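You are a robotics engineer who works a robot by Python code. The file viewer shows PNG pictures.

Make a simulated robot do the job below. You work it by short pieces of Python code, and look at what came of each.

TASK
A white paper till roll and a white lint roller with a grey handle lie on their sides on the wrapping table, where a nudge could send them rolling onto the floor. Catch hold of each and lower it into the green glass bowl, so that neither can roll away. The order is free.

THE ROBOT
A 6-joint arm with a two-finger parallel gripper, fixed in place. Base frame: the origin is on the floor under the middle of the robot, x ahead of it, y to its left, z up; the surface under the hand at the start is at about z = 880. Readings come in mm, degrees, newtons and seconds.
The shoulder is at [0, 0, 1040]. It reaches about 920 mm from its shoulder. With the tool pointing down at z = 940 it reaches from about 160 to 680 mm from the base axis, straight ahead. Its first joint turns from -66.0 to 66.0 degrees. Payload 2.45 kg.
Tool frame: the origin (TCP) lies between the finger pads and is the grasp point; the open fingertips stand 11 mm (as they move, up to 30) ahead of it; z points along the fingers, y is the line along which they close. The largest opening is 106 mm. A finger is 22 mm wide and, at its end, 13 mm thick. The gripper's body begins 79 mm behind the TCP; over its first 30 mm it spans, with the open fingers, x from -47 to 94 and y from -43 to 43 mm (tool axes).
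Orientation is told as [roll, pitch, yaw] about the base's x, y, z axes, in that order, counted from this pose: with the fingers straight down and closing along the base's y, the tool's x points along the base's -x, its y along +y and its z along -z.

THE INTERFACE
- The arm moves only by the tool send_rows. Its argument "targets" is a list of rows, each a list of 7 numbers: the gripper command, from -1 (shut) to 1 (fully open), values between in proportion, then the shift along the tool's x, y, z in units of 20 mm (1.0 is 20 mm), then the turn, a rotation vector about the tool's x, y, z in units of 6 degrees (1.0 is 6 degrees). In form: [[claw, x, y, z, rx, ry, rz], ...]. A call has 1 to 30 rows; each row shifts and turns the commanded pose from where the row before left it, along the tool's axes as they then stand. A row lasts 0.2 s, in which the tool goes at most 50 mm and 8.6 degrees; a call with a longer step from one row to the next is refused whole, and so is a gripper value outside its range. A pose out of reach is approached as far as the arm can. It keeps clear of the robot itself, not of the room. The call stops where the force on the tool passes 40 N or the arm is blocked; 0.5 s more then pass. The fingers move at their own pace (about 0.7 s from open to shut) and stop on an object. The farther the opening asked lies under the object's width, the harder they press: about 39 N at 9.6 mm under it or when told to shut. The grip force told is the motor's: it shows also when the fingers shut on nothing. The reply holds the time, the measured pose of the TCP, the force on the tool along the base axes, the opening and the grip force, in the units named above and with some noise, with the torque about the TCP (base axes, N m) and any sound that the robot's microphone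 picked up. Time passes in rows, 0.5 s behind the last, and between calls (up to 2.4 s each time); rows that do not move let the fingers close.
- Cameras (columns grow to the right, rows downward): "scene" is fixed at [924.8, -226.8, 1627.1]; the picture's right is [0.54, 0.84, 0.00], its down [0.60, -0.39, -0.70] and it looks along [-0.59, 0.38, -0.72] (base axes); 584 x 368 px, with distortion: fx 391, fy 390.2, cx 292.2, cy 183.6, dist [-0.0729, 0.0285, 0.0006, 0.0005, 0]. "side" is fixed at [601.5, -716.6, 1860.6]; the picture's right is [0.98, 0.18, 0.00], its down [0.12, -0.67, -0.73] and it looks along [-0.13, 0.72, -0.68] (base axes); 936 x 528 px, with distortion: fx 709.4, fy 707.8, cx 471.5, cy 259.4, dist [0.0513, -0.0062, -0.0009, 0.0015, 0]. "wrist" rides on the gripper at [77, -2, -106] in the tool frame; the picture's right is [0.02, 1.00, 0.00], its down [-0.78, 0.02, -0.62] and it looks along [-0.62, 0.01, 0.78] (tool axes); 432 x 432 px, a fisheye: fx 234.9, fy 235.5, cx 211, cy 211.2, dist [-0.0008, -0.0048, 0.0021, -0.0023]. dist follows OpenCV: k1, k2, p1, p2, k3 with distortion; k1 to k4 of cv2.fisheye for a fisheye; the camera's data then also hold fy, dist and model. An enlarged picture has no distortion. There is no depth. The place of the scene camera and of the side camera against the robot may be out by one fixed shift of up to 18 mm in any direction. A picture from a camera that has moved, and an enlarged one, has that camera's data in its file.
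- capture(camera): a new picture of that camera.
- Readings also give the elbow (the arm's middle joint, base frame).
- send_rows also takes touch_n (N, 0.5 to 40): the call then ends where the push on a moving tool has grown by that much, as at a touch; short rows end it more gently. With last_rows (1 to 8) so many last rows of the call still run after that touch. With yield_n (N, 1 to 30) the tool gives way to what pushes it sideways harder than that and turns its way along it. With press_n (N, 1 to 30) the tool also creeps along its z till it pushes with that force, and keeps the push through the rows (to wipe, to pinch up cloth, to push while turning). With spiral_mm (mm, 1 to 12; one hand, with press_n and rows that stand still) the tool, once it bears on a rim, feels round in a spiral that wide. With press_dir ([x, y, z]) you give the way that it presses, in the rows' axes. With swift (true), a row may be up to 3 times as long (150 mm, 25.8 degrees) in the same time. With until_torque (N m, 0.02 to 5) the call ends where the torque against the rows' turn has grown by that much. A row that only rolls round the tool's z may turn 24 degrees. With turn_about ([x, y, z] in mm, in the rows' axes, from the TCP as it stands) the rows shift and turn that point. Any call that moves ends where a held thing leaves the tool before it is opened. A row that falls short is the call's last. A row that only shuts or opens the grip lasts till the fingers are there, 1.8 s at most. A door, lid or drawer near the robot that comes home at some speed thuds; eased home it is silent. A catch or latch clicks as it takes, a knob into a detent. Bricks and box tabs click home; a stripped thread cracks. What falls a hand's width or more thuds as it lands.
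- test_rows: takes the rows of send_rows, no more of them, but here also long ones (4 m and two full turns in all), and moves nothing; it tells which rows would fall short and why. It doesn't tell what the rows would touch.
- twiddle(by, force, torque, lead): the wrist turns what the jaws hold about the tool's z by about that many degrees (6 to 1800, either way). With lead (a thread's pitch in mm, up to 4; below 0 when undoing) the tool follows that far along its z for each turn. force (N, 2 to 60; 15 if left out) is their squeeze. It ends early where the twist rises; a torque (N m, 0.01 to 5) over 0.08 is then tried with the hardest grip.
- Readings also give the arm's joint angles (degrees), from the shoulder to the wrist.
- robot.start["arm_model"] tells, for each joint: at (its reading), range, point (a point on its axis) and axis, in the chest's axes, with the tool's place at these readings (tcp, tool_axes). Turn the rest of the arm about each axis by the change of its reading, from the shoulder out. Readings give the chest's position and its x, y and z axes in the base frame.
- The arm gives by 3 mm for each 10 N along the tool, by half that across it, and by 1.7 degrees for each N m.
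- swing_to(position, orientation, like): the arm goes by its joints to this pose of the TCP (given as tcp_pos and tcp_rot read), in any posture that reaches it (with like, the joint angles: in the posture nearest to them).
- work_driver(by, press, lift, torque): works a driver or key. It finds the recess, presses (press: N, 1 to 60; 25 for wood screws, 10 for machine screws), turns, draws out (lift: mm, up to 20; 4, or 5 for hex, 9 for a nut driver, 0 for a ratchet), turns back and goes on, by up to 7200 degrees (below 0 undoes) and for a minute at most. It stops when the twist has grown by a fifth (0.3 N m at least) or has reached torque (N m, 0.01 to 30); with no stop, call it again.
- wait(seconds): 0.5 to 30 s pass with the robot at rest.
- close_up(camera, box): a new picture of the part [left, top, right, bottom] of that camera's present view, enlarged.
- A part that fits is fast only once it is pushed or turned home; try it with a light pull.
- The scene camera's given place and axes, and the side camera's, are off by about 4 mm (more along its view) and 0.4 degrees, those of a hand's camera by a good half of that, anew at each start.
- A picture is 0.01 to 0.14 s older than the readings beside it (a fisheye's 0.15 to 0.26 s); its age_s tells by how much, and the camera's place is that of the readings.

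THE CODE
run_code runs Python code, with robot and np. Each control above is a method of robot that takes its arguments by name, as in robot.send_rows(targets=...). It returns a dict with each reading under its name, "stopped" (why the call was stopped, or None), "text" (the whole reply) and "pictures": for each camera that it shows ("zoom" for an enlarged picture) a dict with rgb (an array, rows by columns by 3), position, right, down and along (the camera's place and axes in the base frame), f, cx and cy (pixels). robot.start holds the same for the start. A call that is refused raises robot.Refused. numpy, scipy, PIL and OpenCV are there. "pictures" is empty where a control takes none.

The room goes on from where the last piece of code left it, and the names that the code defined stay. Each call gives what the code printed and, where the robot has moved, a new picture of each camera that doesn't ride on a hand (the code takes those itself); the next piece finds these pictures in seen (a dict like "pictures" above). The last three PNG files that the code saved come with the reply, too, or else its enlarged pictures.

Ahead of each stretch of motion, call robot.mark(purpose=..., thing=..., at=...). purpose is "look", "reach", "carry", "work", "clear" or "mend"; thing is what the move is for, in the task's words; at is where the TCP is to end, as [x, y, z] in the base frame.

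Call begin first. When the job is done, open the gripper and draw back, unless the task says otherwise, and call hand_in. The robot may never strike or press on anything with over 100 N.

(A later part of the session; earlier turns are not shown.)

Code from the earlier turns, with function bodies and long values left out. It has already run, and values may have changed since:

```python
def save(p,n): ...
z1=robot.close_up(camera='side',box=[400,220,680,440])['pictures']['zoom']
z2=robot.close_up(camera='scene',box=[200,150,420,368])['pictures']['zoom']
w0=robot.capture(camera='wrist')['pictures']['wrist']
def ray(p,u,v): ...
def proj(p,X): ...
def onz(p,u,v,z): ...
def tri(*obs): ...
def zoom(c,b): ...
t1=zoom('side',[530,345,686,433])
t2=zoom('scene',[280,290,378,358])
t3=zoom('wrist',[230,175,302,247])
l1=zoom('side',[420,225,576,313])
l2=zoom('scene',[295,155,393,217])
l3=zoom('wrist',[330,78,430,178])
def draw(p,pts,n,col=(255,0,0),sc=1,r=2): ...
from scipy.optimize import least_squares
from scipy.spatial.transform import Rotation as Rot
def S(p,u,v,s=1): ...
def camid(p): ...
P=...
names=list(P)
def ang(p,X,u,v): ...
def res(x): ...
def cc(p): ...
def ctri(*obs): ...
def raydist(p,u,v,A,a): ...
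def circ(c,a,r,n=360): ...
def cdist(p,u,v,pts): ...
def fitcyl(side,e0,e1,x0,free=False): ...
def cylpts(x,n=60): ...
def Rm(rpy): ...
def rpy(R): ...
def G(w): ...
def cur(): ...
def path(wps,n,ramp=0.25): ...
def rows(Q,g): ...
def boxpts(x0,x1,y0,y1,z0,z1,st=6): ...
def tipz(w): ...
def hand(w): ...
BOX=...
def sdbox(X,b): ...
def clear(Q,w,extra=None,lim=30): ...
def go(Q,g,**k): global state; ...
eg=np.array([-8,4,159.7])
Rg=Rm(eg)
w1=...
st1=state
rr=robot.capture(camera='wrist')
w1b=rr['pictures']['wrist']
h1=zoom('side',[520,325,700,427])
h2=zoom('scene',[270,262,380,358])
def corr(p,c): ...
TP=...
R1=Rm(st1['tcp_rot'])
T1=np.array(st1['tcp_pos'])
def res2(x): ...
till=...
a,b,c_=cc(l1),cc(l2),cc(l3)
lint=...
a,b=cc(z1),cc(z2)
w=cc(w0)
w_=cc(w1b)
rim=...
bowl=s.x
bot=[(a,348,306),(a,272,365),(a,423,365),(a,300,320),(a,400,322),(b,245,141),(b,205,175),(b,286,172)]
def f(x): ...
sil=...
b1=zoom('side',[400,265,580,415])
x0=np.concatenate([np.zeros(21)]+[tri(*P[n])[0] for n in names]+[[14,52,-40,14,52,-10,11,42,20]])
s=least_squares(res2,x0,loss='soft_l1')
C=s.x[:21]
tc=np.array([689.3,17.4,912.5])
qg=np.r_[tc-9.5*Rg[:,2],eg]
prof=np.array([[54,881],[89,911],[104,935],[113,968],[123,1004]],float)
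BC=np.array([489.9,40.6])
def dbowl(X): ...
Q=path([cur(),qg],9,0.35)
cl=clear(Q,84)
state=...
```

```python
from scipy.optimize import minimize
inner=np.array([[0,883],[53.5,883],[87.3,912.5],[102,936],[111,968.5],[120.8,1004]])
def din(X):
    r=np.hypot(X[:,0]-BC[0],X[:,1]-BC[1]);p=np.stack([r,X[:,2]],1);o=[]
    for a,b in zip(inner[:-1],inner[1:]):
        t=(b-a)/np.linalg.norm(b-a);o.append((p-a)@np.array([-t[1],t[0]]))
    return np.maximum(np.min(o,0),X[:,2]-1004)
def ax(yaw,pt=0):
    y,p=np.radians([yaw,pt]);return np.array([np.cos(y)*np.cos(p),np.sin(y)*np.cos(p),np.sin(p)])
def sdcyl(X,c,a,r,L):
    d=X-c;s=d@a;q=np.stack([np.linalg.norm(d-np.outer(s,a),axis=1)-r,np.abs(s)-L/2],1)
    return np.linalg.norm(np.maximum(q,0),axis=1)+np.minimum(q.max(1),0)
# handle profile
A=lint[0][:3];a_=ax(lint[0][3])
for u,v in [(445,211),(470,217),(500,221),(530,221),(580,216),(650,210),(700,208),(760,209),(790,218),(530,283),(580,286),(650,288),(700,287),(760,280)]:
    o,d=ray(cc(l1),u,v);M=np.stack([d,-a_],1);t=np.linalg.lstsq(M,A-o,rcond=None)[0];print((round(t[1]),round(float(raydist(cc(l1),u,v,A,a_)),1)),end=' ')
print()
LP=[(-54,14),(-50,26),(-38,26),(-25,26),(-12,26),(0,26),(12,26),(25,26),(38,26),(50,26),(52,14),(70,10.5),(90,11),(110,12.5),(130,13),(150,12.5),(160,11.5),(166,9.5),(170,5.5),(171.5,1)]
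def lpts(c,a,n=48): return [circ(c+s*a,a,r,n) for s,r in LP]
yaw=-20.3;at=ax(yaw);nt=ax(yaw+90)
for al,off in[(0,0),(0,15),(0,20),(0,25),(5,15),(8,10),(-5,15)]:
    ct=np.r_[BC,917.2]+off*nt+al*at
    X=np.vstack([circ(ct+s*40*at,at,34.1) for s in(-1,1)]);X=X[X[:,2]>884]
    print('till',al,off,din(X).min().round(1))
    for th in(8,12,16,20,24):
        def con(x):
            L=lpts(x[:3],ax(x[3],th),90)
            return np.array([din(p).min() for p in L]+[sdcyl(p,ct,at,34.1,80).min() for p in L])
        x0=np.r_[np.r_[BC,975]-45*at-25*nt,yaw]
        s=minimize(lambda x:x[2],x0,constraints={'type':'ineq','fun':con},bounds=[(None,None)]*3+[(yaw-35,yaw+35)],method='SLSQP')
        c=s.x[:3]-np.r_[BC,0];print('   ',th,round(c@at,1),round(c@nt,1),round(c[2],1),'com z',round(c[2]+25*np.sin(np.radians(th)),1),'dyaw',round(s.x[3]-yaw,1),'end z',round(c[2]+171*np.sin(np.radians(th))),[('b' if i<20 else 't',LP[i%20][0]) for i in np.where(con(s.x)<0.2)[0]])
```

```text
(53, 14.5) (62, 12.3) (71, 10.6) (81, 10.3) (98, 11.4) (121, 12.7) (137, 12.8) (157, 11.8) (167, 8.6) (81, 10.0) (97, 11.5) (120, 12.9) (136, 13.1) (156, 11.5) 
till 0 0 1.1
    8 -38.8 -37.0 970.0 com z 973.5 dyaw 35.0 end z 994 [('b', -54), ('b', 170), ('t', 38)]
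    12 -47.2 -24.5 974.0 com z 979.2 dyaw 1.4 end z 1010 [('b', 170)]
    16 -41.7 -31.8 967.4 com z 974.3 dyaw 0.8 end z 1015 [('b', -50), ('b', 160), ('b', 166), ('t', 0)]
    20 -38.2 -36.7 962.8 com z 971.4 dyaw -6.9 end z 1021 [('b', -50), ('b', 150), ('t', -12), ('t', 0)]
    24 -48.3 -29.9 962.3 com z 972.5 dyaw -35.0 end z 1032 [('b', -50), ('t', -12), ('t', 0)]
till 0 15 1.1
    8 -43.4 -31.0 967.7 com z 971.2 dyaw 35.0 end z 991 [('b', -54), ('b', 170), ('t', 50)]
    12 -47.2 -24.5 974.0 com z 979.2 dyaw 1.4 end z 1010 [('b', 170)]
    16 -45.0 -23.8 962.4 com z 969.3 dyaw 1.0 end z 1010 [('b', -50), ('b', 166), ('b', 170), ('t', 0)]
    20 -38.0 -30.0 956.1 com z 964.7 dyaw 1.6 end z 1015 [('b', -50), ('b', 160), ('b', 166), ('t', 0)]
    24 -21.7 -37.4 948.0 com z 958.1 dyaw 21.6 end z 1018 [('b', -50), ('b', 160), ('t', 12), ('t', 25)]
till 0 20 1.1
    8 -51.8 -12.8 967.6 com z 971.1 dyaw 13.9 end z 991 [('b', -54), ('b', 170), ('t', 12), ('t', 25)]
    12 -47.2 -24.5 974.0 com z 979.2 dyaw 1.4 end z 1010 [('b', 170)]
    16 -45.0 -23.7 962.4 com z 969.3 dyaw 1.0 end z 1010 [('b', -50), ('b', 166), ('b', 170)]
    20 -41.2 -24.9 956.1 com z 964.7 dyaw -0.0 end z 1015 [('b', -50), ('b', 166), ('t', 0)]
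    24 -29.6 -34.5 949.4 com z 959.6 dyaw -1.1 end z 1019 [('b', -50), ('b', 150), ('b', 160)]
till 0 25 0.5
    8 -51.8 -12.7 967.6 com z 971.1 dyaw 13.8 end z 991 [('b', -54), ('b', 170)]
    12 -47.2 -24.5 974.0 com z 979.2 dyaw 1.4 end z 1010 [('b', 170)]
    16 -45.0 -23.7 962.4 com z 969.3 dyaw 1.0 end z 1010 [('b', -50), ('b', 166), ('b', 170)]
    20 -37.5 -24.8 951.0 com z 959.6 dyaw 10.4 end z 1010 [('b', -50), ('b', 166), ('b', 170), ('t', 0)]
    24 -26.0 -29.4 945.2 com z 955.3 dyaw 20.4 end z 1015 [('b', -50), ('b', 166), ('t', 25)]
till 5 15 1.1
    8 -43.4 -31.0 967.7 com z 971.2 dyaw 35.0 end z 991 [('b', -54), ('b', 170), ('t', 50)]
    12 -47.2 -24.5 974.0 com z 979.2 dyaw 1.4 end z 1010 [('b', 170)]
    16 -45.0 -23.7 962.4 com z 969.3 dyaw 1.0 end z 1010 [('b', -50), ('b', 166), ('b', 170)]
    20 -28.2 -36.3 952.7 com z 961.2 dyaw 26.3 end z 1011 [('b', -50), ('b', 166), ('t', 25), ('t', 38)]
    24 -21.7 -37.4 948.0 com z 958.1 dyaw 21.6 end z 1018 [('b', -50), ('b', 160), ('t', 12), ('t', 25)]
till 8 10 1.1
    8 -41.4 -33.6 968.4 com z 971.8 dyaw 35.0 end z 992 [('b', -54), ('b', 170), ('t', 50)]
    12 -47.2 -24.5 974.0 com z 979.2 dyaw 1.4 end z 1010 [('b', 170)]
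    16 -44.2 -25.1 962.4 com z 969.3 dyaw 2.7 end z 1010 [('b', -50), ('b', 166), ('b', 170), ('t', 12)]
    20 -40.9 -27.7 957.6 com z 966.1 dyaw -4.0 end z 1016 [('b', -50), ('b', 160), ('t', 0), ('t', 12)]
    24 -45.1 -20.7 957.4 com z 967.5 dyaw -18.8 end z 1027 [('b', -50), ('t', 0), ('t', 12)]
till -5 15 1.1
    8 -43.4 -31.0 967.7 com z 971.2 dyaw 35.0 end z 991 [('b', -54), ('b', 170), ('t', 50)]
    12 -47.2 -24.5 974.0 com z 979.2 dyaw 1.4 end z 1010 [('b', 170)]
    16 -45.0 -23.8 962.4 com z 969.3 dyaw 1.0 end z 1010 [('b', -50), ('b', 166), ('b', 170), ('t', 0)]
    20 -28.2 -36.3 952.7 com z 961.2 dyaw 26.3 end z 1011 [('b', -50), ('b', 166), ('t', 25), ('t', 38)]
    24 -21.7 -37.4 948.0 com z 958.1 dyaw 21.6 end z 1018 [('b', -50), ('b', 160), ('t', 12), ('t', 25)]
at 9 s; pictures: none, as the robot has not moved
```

```python
def din(X):
    r=np.hypot(X[:,0]-BC[0],X[:,1]-BC[1]);p=np.stack([r,X[:,2]],1);o=[]
    for a,b in zip(inner[:-1],inner[1:]):
        t=(b-a)/np.linalg.norm(b-a);o.append((p-a)@np.array([-t[1],t[0]]))
    return np.min(o,0)
for al,off in[(0,0),(0,22)]:
    ct=np.r_[BC,917.2]+off*nt+al*at
    print('till',al,off)
    for dy in(-15,0,20,45):
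      for th in(6,10,14,18,22,26):
        def con(x):
            L=lpts(x[:3],ax(yaw+dy,th),90)
            return np.array([din(p).min() for p in L]+[sdcyl(p,ct,at,34.1,80).min() for p in L])
        x0=np.r_[BC,975]-45*at-25*nt
        s=minimize(lambda x:x[2],x0,constraints={'type':'ineq','fun':con},method='SLSQP')
        c=s.x[:3]-np.r_[BC,0];print('   ',dy,th,round(c@ax(yaw+dy),1),round(c@ax(yaw+dy+90),1),round(c[2],1),'com z',round(c[2]+25*np.sin(np.radians(th)),1),'end z',round(c[2]+171*np.sin(np.radians(th))),[('b' if i<20 else 't',LP[i%20][0]) for i in np.where(con(s.x)<0.2)[0]])
```

```text
till 0 0
    -15 6 -54.6 -6.2 975.0 com z 977.7 end z 993 [('b', -54), ('t', 12)]
    -15 10 -50.9 -18.9 974.1 com z 978.4 end z 1004 [('b', -50), ('b', 170), ('t', 12)]
    -15 14 -47.3 -24.5 971.4 com z 977.4 end z 1013 [('b', -50), ('b', 170), ('t', 12)]
    -15 18 -43.0 -32.2 971.8 com z 979.5 end z 1025 [('b', -50), ('b', 170), ('t', 0)]
    -15 22 -38.5 -37.1 968.4 com z 977.8 end z 1032 [('b', -50), ('b', 170), ('t', 0)]
    -15 26 -33.6 -41.6 964.3 com z 975.3 end z 1039 [('b', -50), ('b', 166), ('b', 170), ('t', 0)]
    0 6 -54.0 -10.2 975.0 com z 977.6 end z 993 [('b', -54), ('b', 170), ('t', 12)]
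    0 10 -51.1 -17.2 972.3 com z 976.6 end z 1002 [('b', -50), ('b', 170), ('t', 12)]
    0 14 -47.6 -22.8 969.2 com z 975.2 end z 1011 [('b', -50), ('b', 170), ('t', 12)]
    0 18 -43.3 -29.8 968.3 com z 976.0 end z 1021 [('b', -50), ('b', 170), ('t', 0)]
    0 22 -38.8 -34.8 964.6 com z 974.0 end z 1029 [('b', -50), ('b', 170), ('t', 0)]
    0 26 -40.3 -33.1 965.2 com z 976.1 end z 1040 [('b', -50), ('t', -12), ('t', 0)]
    20 6 -54.2 -5.1 972.9 com z 975.5 end z 991 [('b', -54), ('b', 170), ('t', 12), ('t', 25)]
    20 10 -51.5 -13.8 969.0 com z 973.4 end z 999 [('b', -54), ('b', -50), ('b', 170), ('t', 12)]
    20 14 -47.9 -20.0 965.9 com z 972.0 end z 1007 [('b', -50), ('b', 170), ('t', 0)]
    20 18 -51.7 -12.1 968.4 com z 976.2 end z 1021 [('b', -54), ('t', 0)]
    20 22 -43.7 -26.0 962.5 com z 971.8 end z 1027 [('b', -50), ('t', -12), ('t', 0)]
    20 26 -46.7 -21.7 964.6 com z 975.6 end z 1040 [('b', -50), ('t', -12), ('t', 0)]
    45 6 -54.3 -1.0 972.0 com z 974.6 end z 990 [('b', -54), ('b', 170), ('t', 38), ('t', 50)]
    45 10 -51.6 -11.8 967.8 com z 972.1 end z 997 [('b', -54), ('b', 170), ('t', 38), ('t', 50)]
    45 14 -48.1 -18.5 964.3 com z 970.3 end z 1006 [('b', -50), ('b', 170), ('t', 38)]
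    45 18 -44.1 -24.5 961.0 com z 968.7 end z 1014 [('b', -50), ('b', 170), ('t', 38)]
    45 22 -39.4 -30.2 958.1 com z 967.5 end z 1022 [('b', -50), ('b', 170), ('t', 25)]
    45 26 -52.0 11.3 968.8 com z 979.8 end z 1044 [('b', -54), ('b', -50), ('t', 0)]
till 0 22
    -15 6 -54.1 -6.1 973.2 com z 975.8 end z 991 [('b', -54), ('b', 170), ('t', 12)]
    -15 10 -51.5 -13.5 968.9 com z 973.2 end z 999 [('b', -54), ('b', -50), ('b', 170), ('t', 12)]
    -15 14 -48.1 -18.5 964.3 com z 970.4 end z 1006 [('b', -50), ('b', 170), ('t', 12)]
    -15 18 -43.9 -25.9 962.9 com z 970.6 end z 1016 [('b', -50), ('b', 170), ('t', 0)]
    -15 22 -39.4 -29.9 957.8 com z 967.2 end z 1022 [('b', -50), ('b', 170), ('t', 0)]
    -15 26 -35.5 -31.5 954.5 com z 965.4 end z 1029 [('b', -50), ('t', -12), ('t', 0)]
    0 6 -54.3 -0.0 971.9 com z 974.6 end z 990 [('b', -54), ('b', 170), ('t', 12)]
    0 10 -51.7 -9.1 966.2 com z 970.5 end z 996 [('b', -54), ('b', 170), ('t', 12)]
    0 14 -48.6 -15.2 960.9 com z 966.9 end z 1002 [('b', -54), ('b', -50), ('b', 170), ('t', 12)]
    0 18 -44.3 -21.4 957.9 com z 965.6 end z 1011 [('b', -50), ('b', 170), ('t', 0)]
    0 22 -39.4 -24.9 953.6 com z 963.0 end z 1018 [('b', -50), ('b', 170), ('t', 0)]
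    0 26 -38.2 -25.4 952.5 com z 963.5 end z 1027 [('b', -50), ('t', -12), ('t', 0)]
    20 6 -54.3 -0.0 971.9 com z 974.6 end z 990 [('b', -54), ('b', 170)]
    20 10 -52.2 -1.8 963.4 com z 967.7 end z 993 [('b', -54), ('b', 170), ('t', 38), ('t', 50)]
    20 14 -48.7 -8.4 957.6 com z 963.6 end z 999 [('b', -50), ('b', 170), ('t', 25), ('t', 38)]
    20 18 -44.4 -13.3 952.9 com z 960.6 end z 1006 [('b', -50), ('b', 170), ('t', 25)]
    20 22 -39.4 -17.7 948.6 com z 957.9 end z 1013 [('b', -50), ('b', 170), ('t', 12), ('t', 25)]
    20 26 -33.4 -21.5 945.4 com z 956.4 end z 1020 [('b', -50), ('b', 170), ('t', 12)]
    45 6 -54.3 0.0 971.9 com z 974.6 end z 990 [('b', -54), ('b', 170)]
    45 10 -52.2 -0.6 963.1 com z 967.4 end z 993 [('b', -54), ('b', 170), ('t', 50)]
    45 14 -48.7 -8.9 957.8 com z 963.8 end z 999 [('b', -50), ('b', 170), ('t', 50)]
    45 18 -44.4 -14.7 953.6 com z 961.4 end z 1006 [('b', -50), ('b', 170), ('t', 50)]
    45 22 -39.4 -19.9 949.8 com z 959.2 end z 1014 [('b', -50), ('b', 170), ('t', 50)]
    45 26 -33.5 -24.1 946.7 com z 957.7 end z 1022 [('b', -50), ('b', 166), ('b', 170), ('t', 50)]
at 9 s; pictures: none, as the robot has not moved
```

```python
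q0=cur();Rh=Rm(q0[3:]);tcn=np.array([689.3,18.0,912.6])
held=(np.vstack([circ(tcn+s*at,at,34.1,48) for s in np.linspace(-40,40,9)])-q0[:3])@Rh
ct=np.r_[BC,917.2]+22*nt
qe=np.r_[ct+q0[:3]-tcn,q0[3:]]
W=[q0,[684,8,1000,-8.3,7,159.7],[668,9,1058,-8.3,9,159.7],[610,26,1084,-8.3,7,159.7],[535,51,1062,-8.3,4.6,159.7],[qe[0]+2,qe[1]-1,1000,-8.3,4.1,159.7],qe+[0,0,9,0,0,0]]
Q=path(W,26,0.22);cl=clear(Q,67,held);print(qe,cl)
print(clear([qe],78))
t=robot.test_rows(targets=rows(Q,G(57)))['text'];print(t)
print([round(dbowl(held@Rm(q[3:]).T+q[:3]).min()) for q in Q])
if t.startswith('every') and min(dbowl(held@Rm(q[3:]).T+q[:3]).min() for q in Q[:-4])>12:
    robot.mark(purpose='carry',thing='white paper till roll',at=qe[:3].round(1).tolist())
    go(Q,G(57))
    w3=robot.capture(camera='wrist')['pictures']['wrist'];draw(cc(w3),held@Rm(cur()[3:]).T+cur()[:3],'c.png',sc=2,r=1)
    b2=zoom('side',[400,265,580,415]);save(b2,'a.png')
```

```text
[496.63  60.43 926.4   -8.3    4.1  159.7 ] {('fing', 'base'): (4.6, 0), ('fing', 'gold'): (11.5, 0), ('fing', 'table'): (9.3, 0), ('knuck', 'base'): (26.8, 0), ('knuck', 'gold'): (10.1, 0), ('body', 'bowl'): (11.8, 0), ('held', 'base'): (9.5, 0), ('held', 'gold'): (26.4, 0), ('held', 'table'): (-1.5, 0), ('held', 'bowl'): (8.5, 26), ('knuck', 'head'): (20.1, 15), ('fing', 'head'): (25.6, 15), ('fing', 'bowl'): (12.9, 26), ('knuck', 'bowl'): (22.6, 26)}
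{('fing', 'table'): (15.9, 0), ('fing', 'bowl'): (5.5, 0), ('knuck', 'bowl'): (15.5, 0)}
every row is in reach
[48, 47, 46, 44, 40, 35, 30, 28, 25, 22, 19, 23, 32, 35, 32, 28, 32, 38, 42, 46, 44, 40, 31, 22, 14, 10, 8]
time: 14.5
tcp_pos: [496.6, 59.6, 936.1]
tcp_rot: [-8.3, 4.1, 159.6]
contact_force: [-0.7, -0.9, -0.8]
torque: [0.0, -0.03, 0.01]
gripper_width: 66.7
finger_force: 35.6
joint angles: [-4.1, 25.4, 0.0, 124.3, 6.0, 82.8, -156.2]
elbow: [132.5, 9.5, 1321.5]
joints allow a turn about the tool's z of: [320.0, -10.0]
chest position: [-1.1, -0.5, 1040.6]
chest axes: [[1.0, 0.0, 0.0], [0.0, 1.0, 0.0], [0.0, 0.0, 1.0]]
at 14 s; pictures: scene, side, c.png, a.png
```

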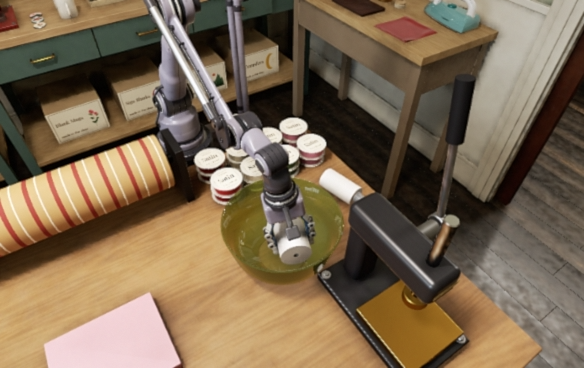

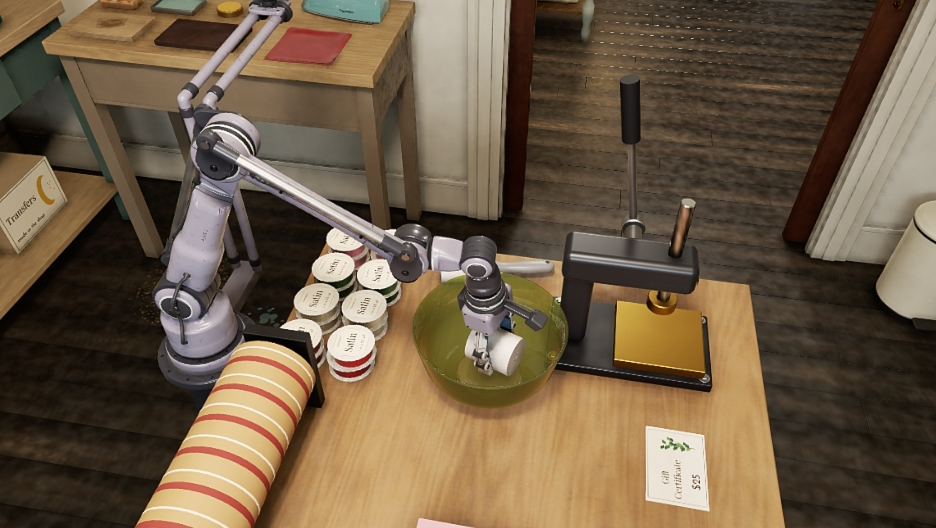

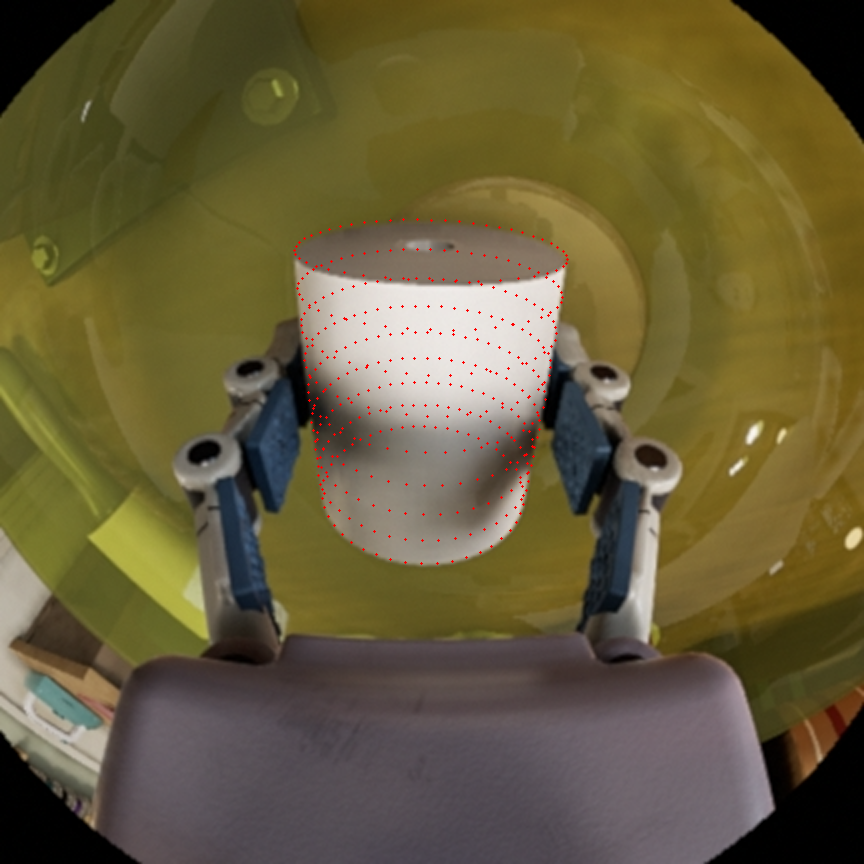

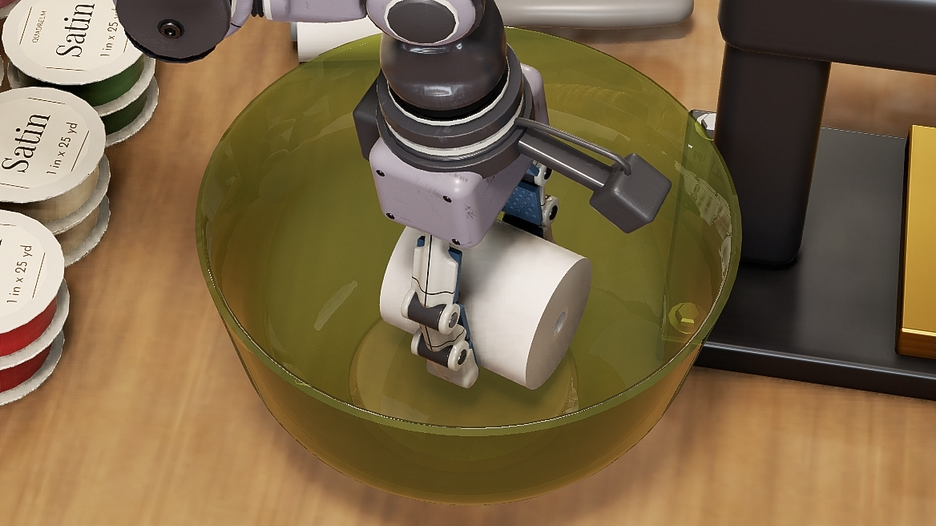

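```python
q=cur();Q=np.array([q+[0,0,-d,0,0,0] for d in (0,2.5,5,7,8.5,10,11.5,13,14.5)])
go(Q,G(57),touch_n=2.5)
b2=zoom('side',[400,265,580,415]);save(b2,'a.png')
```

```text
time: 16.0
tcp_pos: [496.2, 59.7, 929.3]
tcp_rot: [-8.3, 4.1, 159.6]
contact_force: [-0.1, -0.5, 0.6]
torque: [-0.01, 0.01, 0.0]
gripper_width: 66.7
finger_force: 35.7
joint angles: [-4.2, 26.2, 0.0, 125.7, 6.0, 82.8, -156.2]
elbow: [135.5, 10.4, 1319.0]
joints allow a turn about the tool's z of: [320.0, -10.0]
chest position: [-1.1, -0.5, 1040.6]
chest axes: [[1.0, 0.0, 0.0], [0.0, 1.0, 0.0], [0.0, 0.0, 1.0]]
stopped in row 5: the force on the tool changed by as much as was asked; the commanded pose now lies on the row's line, as far along as the tool got
at 16 s; pictures: scene, side, a.png
```

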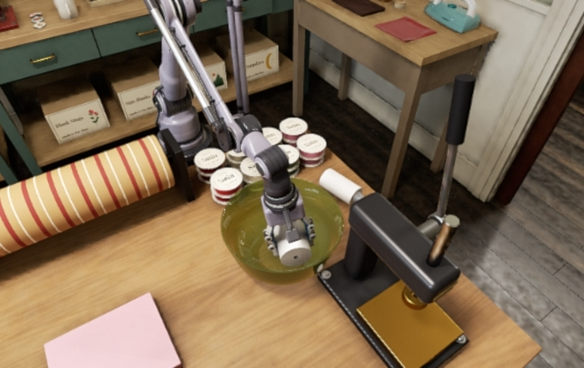

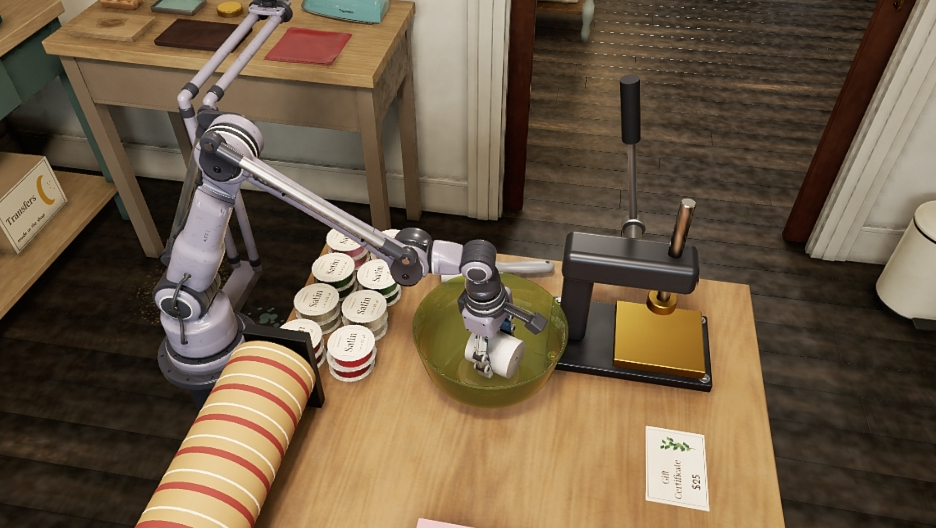

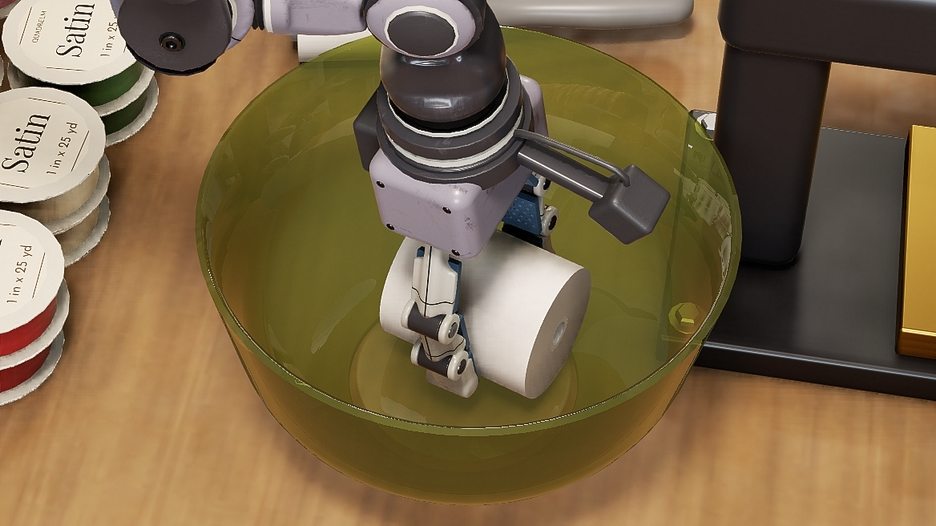

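```python
a,b,c_=cc(l1),cc(l2),cc(l3)
LS=[(a,130,185),(a,433,177),(a,134,345),(b,213,82),(b,394,196),(b,150,180),(b,325,297),(c_,160,162),(c_,127,268),(c_,239,153),(c_,191,269)]
LE0=[(a,128,186),(a,129,260),(a,133,345),(b,165,113),(b,145,160),(b,200,83),(c_,195,162)]
LE1=[(a,434,177),(a,440,250),(b,394,196),(b,350,232),(b,328,275),(c_,160,277)]
lint=fitcyl(LS,LE0,LE1,[420,275,906,10,26,100,0],free=True);print(lint)
al=ax(lint[0][3]);ql=np.r_[lint[0][:3]+30*al+[0,0,16],0,0,180+lint[0][3]];print(ql)
q=cur();zt=Rm(q[3:])[:,2]
W=[q,np.r_[q[:3]-65*zt,q[3:]],[470,75,1056,-6,3,163],[452,165,1068,-3,1,178],[440,252,1042,0,0,191],ql+[0,0,62,0,0,0]]
Q=path(W,22,0.22);cl=clear(Q,76);print(cl)
t=robot.test_rows(targets=rows(np.vstack([Q,ql]),G(76)))['text'];print(t)
if t.startswith('every') and min(v[0] for v in clear(Q[4:],76,lim=100).values())>15:
    robot.mark(purpose='clear',thing='white paper till roll',at=Q[9,:3].round(1).tolist())
    Qa=np.vstack([q,q,q,Q[:10]])
    print(Q[9])
    go(Qa,[G(68),G(72)]+[G(76)]*10)
    if state['stopped'] is None:
        robot.mark(purpose='reach',thing='white lint roller with a grey handle',at=ql[:3].round(1).tolist())
        go(Q[9:],G(76))
    w4=robot.capture(camera='wrist')['pictures']['wrist'];draw(cc(w4),cylpts(lint[0]),'c.png',sc=3,r=1)
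    b2=zoom('side',[400,265,580,415]);save(b2,'a.png')
    b3=zoom('scene',[210,165,380,290]);draw(b3,[[0,0,-5000]],'b.png',sc=2)
```

```text
(array([408.25, 266.38, 904.43,  13.24,  25.97, 100.17,  -0.14]), np.float64(0.6674509680057558))
[437.46 273.25 920.43   0.     0.   193.24]
{('fing', 'table'): (18.4, 0), ('fing', 'bowl'): (8.3, 0), ('knuck', 'bowl'): (18.1, 0)}
every row is in reach
[ 467.25   82.37 1058.75   -5.6     2.76  164.19]
time: 19.1
tcp_pos: [468.1, 82.0, 1058.1]
tcp_rot: [-5.2, 2.6, 164.1]
contact_force: [-0.3, 0.0, -0.9]
torque: [-0.04, 0.01, 0.01]
gripper_width: 76.0
finger_force: 0.0
joint angles: [-8.1, 14.0, 0.0, 102.0, 3.8, 85.4, -156.2]
elbow: [74.9, 8.5, 1342.8]
joints allow a turn about the tool's z of: [320.0, -10.0]
chest position: [-1.1, -0.5, 1040.6]
chest axes: [[1.0, 0.0, 0.0], [0.0, 1.0, 0.0], [0.0, 0.0, 1.0]]
time: 22.2
tcp_pos: [437.1, 272.9, 981.7]
tcp_rot: [0.0, -0.1, -166.8]
contact_force: [0.2, 0.5, 0.3]
torque: [0.01, 0.04, -0.01]
gripper_width: 76.0
finger_force: 0.1
joint angles: [-32.0, 28.3, 0.0, 111.7, 0.0, 90.1, -161.2]
elbow: [125.9, 77.7, 1314.0]
joints allow a turn about the tool's z of: [330.0, -10.0]
chest position: [-1.1, -0.5, 1040.6]
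chest axes: [[1.0, 0.0, 0.0], [0.0, 1.0, 0.0], [0.0, 0.0, 1.0]]
at 22 s; pictures: scene, side, c.png, a.png, b.png
```

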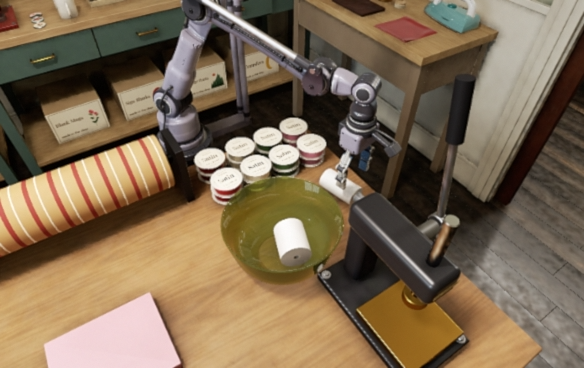

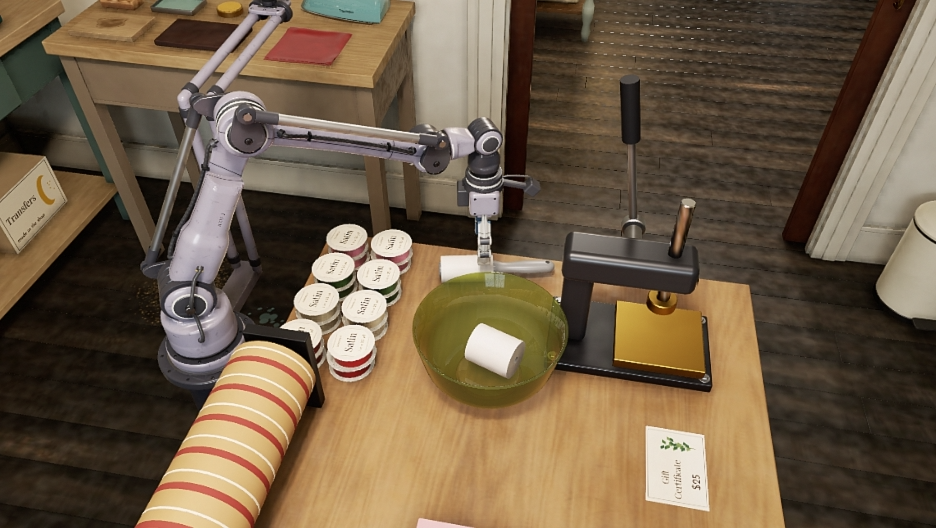

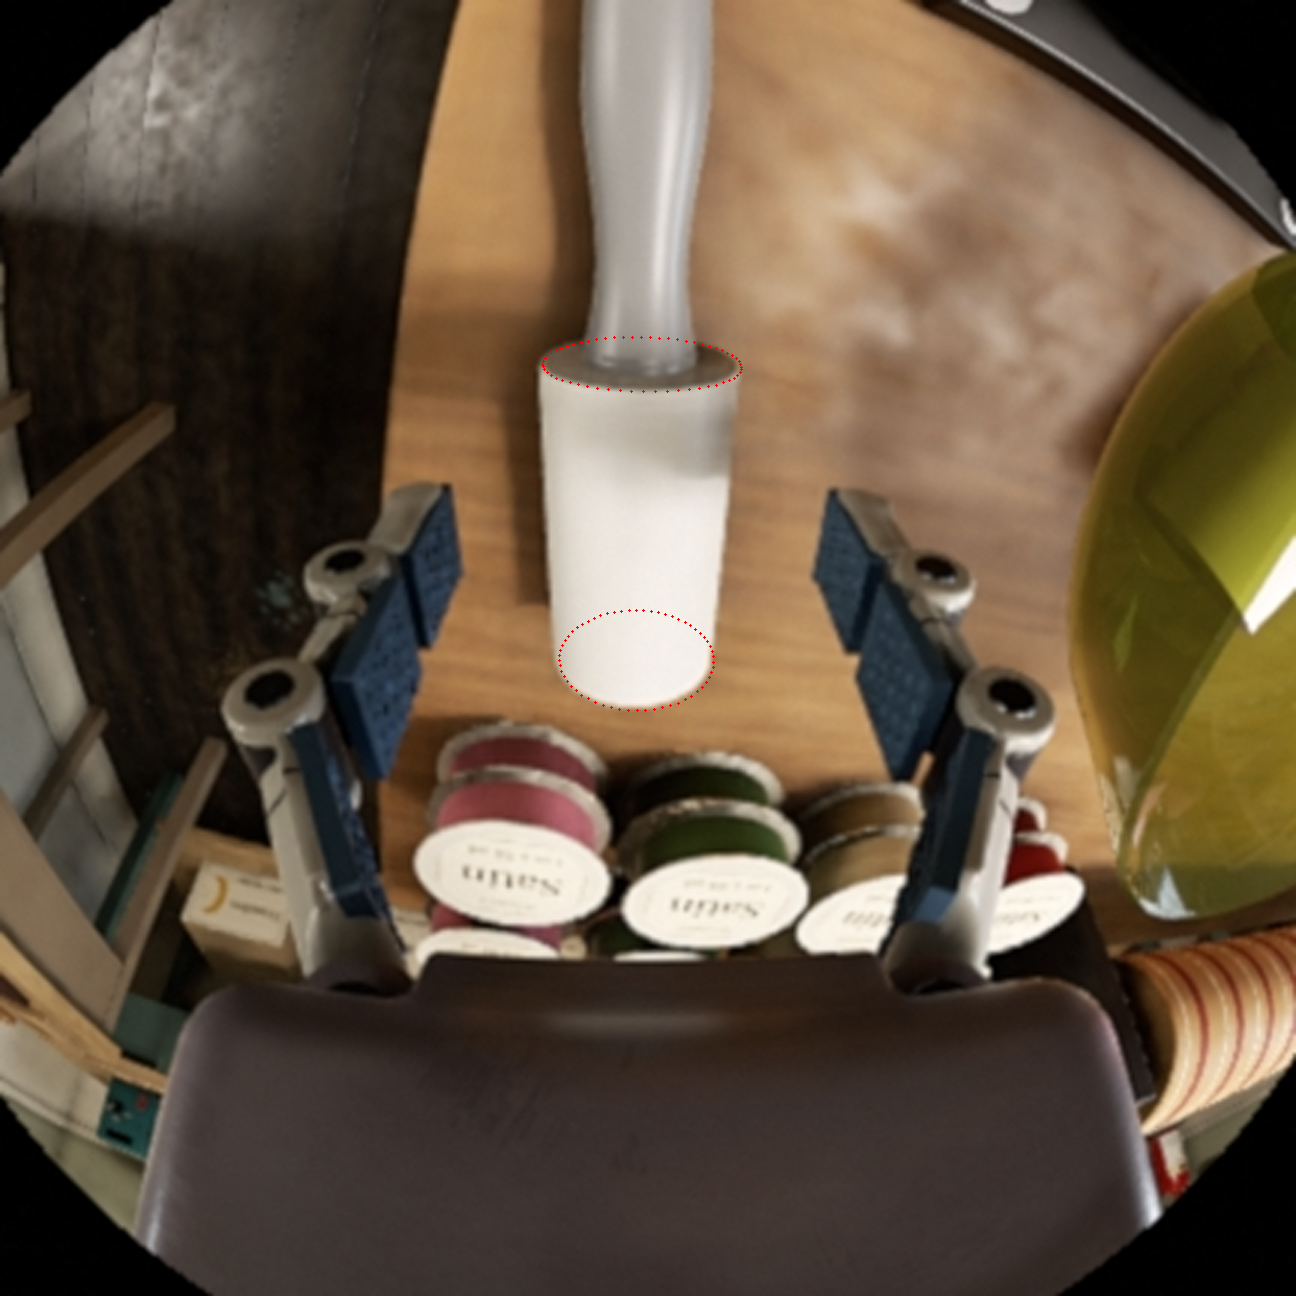

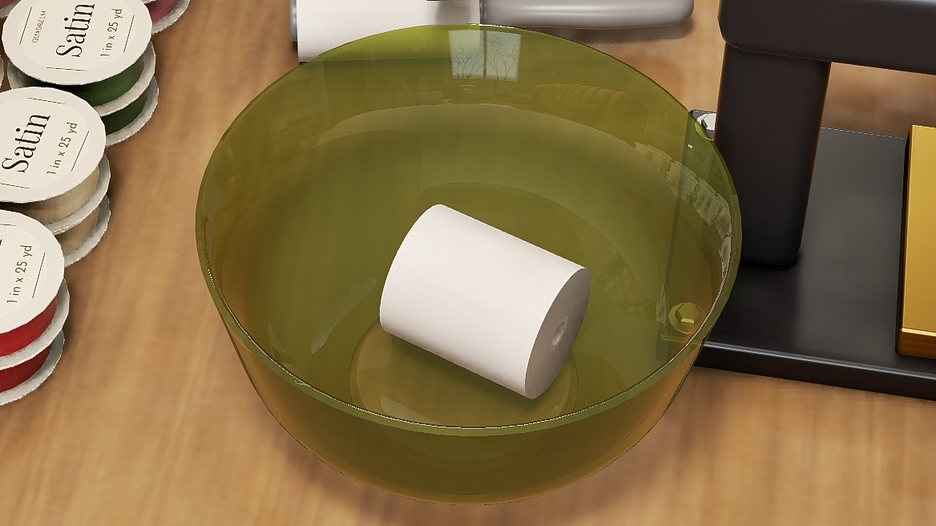

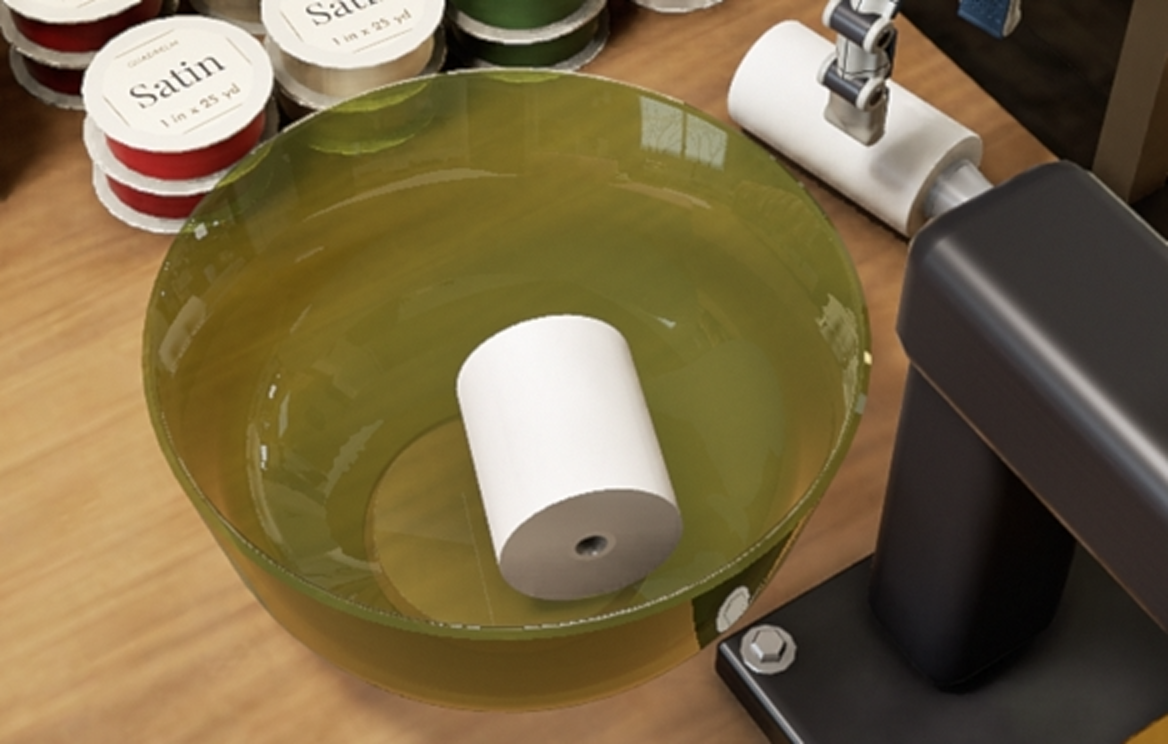

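```python
go(path([cur(),ql+[0,0.3,0,0,0,0]],7,0.35),G(76))
if state['stopped'] is None and np.linalg.norm(state['contact_force'])<3:
    state=robot.send_rows(targets=[[G(42),0,0,0,0,0,0]]*2);print(state['text'])
w5=robot.capture(camera='wrist')['pictures']['wrist'];draw(cc(w5),cylpts(lint[0]),'c.png',sc=2,r=1)
a,b=cc(b2),cc(b3)
till2=fitcyl([(a,441,204),(a,586,268),(a,383,329),(a,528,397),S(b,457,392,2),S(b,498,566,2),S(b,626,345,2),S(b,681,517,2)],
 [(a,441,204),(a,383,329),(a,397,251),S(b,457,392,2),S(b,550,315,2)],
 [(a,586,268),(a,528,397),(a,543,320),S(b,498,566,2),S(b,681,517,2),S(b,590,490,2),S(b,570,600,2)],[497,60,919,-20,34,80,0],free=True)
print(till2)
ct=till2[0][:3];at2=ax(till2[0][3],till2[0][6])
ww=cc(w4)
sil2=sil+[S(ww,1069,610,3),S(ww,1085,490,3),S(ww,1125,395,3),S(ww,1190,315,3),S(ww,1080,730,3),S(ww,1100,810,3)]
print([(z,min(np.linalg.norm(onz(p,u,v,z)[:2]-BC) for p,u,v in sil2).round(1).item()) for z in range(900,1000,5)])
for yw in(-20,-12):
  for th in(8,10,12,14,16,18):
    def con(x):
        L=lpts(x[:3],ax(yw,th),90)
        return np.array([din(p).min() for p in L]+[sdcyl(p,ct,at2,34.1,80).min() for p in L])
    s=minimize(lambda x:x[2],np.r_[BC,975]-45*at-25*nt,constraints={'type':'ineq','fun':con},method='SLSQP')
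    c=s.x[:3]-np.r_[BC,0];print(yw,th,round(c@ax(yw),1),round(c@ax(yw+90),1),round(c[2],1),'com z',round(c[2]+25*np.sin(np.radians(th)),1),'end z',round(c[2]+171*np.sin(np.radians(th))),[('b' if i<20 else 't',LP[i%20][0]) for i in np.where(con(s.x)<0.2)[0]])
```

```text
time: 23.9
tcp_pos: [437.6, 273.8, 922.2]
tcp_rot: [0.0, -0.1, -166.8]
contact_force: [0.0, 0.0, -0.2]
torque: [0.0, 0.01, 0.0]
gripper_width: 76.0
finger_force: 0.2
joint angles: [-32.0, 33.5, 0.0, 122.0, 0.0, 90.1, -161.1]
elbow: [146.7, 91.8, 1298.5]
joints allow a turn about the tool's z of: [330.0, -10.0]
chest position: [-1.1, -0.5, 1040.6]
chest axes: [[1.0, 0.0, 0.0], [0.0, 1.0, 0.0], [0.0, 0.0, 1.0]]
time: 24.9
tcp_pos: [437.6, 273.7, 922.1]
tcp_rot: [0.0, 0.0, -166.8]
contact_force: [-0.2, -0.7, -0.1]
mean force: [0.12, -0.13, 0.42]
torque: [-0.03, -0.03, -0.01]
gripper_width: 50.7
finger_force: 30.7
joint angles: [-32.0, 33.5, 0.0, 122.0, -0.1, 90.1, -161.1]
elbow: [146.7, 91.8, 1298.5]
joints allow a turn about the tool's z of: [330.0, -10.0]
chest position: [-1.1, -0.5, 1040.6]
chest axes: [[1.0, 0.0, 0.0], [0.0, 1.0, 0.0], [0.0, 0.0, 1.0]]
(array([496.14,  60.79, 919.82, -20.11,  33.96,  80.44,   0.08]), np.float64(0.34011928336762054))
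[(900, 83.4), (905, 87.7), (910, 92.0), (915, 95.1), (920, 98.3), (925, 101.6), (930, 105.0), (935, 107.3), (940, 108.3), (945, 109.6), (950, 111.4), (955, 113.5), (960, 116.0), (965, 115.9), (970, 116.1), (975, 117.0), (980, 118.5), (985, 120.6), (990, 123.3), (995, 126.5)]
-20 8 -53.0 -8.4 970.2 com z 973.7 end z 994 [('b', -54), ('b', 170), ('t', 12)]
-20 10 -51.6 -11.7 967.7 com z 972.0 end z 997 [('b', -54), ('b', 170), ('t', 12)]
-20 12 -50.1 -14.6 965.1 com z 970.3 end z 1001 [('b', -54), ('b', -50), ('b', 170), ('t', 12)]
-20 14 -48.3 -17.0 962.7 com z 968.7 end z 1004 [('b', -50), ('b', 170), ('t', 12)]
-20 16 -46.3 -20.9 961.9 com z 968.8 end z 1009 [('b', -50), ('b', 170), ('t', 0)]
-20 18 -44.3 -23.2 959.4 com z 967.1 end z 1012 [('b', -50), ('b', 170), ('t', 0)]
-12 8 -53.1 -5.2 968.8 com z 972.3 end z 993 [('b', -54), ('b', 170), ('t', 12)]
-12 10 -51.8 -8.9 966.1 com z 970.4 end z 996 [('b', -54), ('b', 170), ('t', 12)]
-12 12 -50.3 -12.1 963.3 com z 968.5 end z 999 [('b', -54), ('b', 170), ('t', 12)]
-12 14 -48.6 -14.9 960.6 com z 966.7 end z 1002 [('b', -54), ('b', -50), ('b', 170), ('t', 12)]
-12 16 -46.6 -17.8 958.8 com z 965.7 end z 1006 [('b', -50), ('b', 170), ('t', 0)]
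-12 18 -44.3 -20.0 956.9 com z 964.6 end z 1010 [('b', -50), ('b', 170), ('t', 0)]
at 25 s; pictures: scene, side, c.png
```

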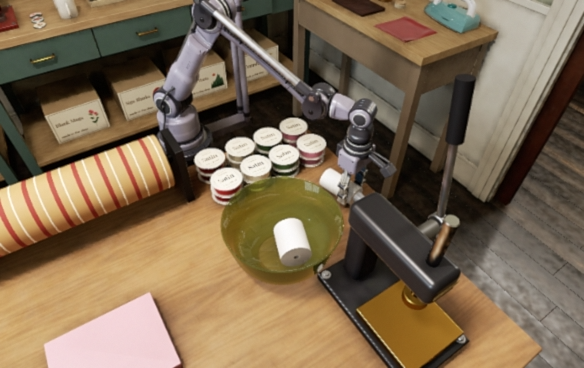

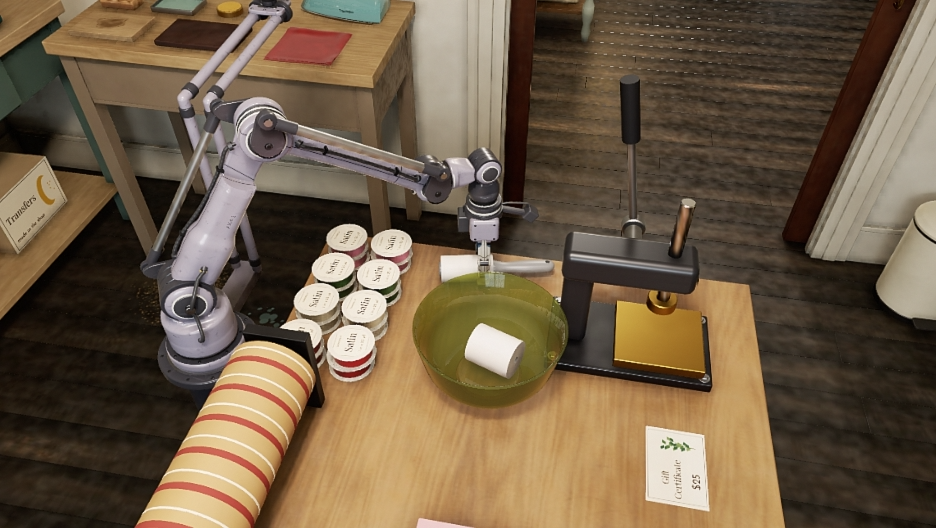

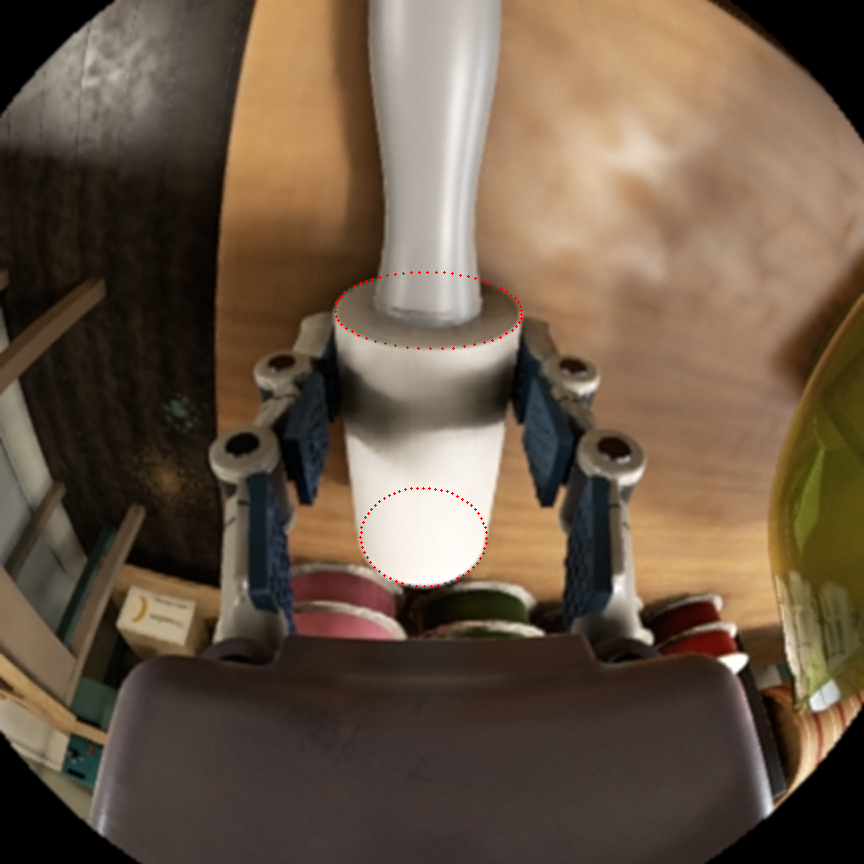

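```python
q0=cur();Rh=Rm(q0[3:])
lc=(lint[0][:3]+[0,0.4,0]-q0[:3])@Rh;la=ax(lint[0][3])@Rh
held=np.vstack(lpts(lc,la))
yw=-14;ee=np.array([-10,12,180+yw]);Re=Rm(ee)
cl_=np.r_[BC,964]-50.3*ax(yw)-12*ax(yw+90)
qe=np.r_[cl_-Re@lc,ee];print(qe,Re@la,ax(yw,12))
for wd in(51,60):
    X=np.vstack(list(hand(wd).values()))@Re.T+qe[:3];print(wd,sdcyl(X,ct,at2,34.1,80).min(),clear([qe],wd,held))
W=[q0,[432,271,995,0,1,192],[418,222,1066,-2,4,186],[420,140,1084,-6,8,176],[450,58,1078,-9.5,11.5,168],qe+[1,0,62,0,0,0],qe+[0,0,26,0,0,0]]
Q=path(W,26,0.22);print(clear(Q,51,held))
db=[round(dbowl(held@Rm(q[3:]).T+q[:3]).min()) for q in Q];print(db)
t=robot.test_rows(targets=rows(np.vstack([Q,qe]),G(42)))['text'];print(t)
if t.startswith('every') and min(db)>=4 and min(db[:18])>=15:
    robot.mark(purpose='carry',thing='white lint roller with a grey handle',at=qe[:3].round(1).tolist())
    go(Q,G(42))
    X=held@Rm(cur()[3:]).T+cur()[:3]
    w6=robot.capture(camera='wrist')['pictures']['wrist'];draw(cc(w6),X[::2],'c.png',sc=2,r=1)
    b2=zoom('side',[400,265,580,415]);draw(cc(b2),X[::3],'a.png',sc=2,r=1)
    b3=zoom('scene',[210,165,380,290]);draw(cc(b3),X[::3],'b.png',sc=2,r=1)
```

```text
[462.56  31.93 987.29 -10.    12.   166.  ] [ 0.95 -0.24  0.21] [ 0.95 -0.24  0.21]
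51 9.516181402307836 {('held', 'bowl'): (0.1, 0)}
60 10.961423197848411 {('held', 'bowl'): (0.1, 0)}
{('fing', 'table'): (14.1, 0), ('held', 'table'): (-1.6, 0), ('held', 'head'): (23.4, 16), ('held', 'bowl'): (7.0, 26)}
[110, 109, 108, 106, 102, 98, 92, 86, 77, 68, 60, 53, 44, 38, 35, 33, 29, 24, 19, 15, 19, 19, 16, 12, 10, 8, 7]
every row is in reach
time: 27.1
tcp_pos: [422.6, 248.6, 1041.9]
tcp_rot: [-1.0, 2.5, -170.6]
contact_force: [-0.1, 0.1, -0.1]
torque: [0.01, 0.03, 0.05]
gripper_width: 41.9
finger_force: 0.1
joint angles: [-30.5, 18.6, 0.0, 103.6, 0.0, 87.3, -158.9]
elbow: [82.7, 53.3, 1333.3]
joints allow a turn about the tool's z of: [330.0, -10.0]
chest position: [-1.1, -0.5, 1040.6]
chest axes: [[1.0, 0.0, 0.0], [0.0, 1.0, 0.0], [0.0, 0.0, 1.0]]
stopped in row 10: the held thing left the tool; the commanded pose is now the measured one
at 27 s; pictures: scene, side, c.png, a.png, b.png
```

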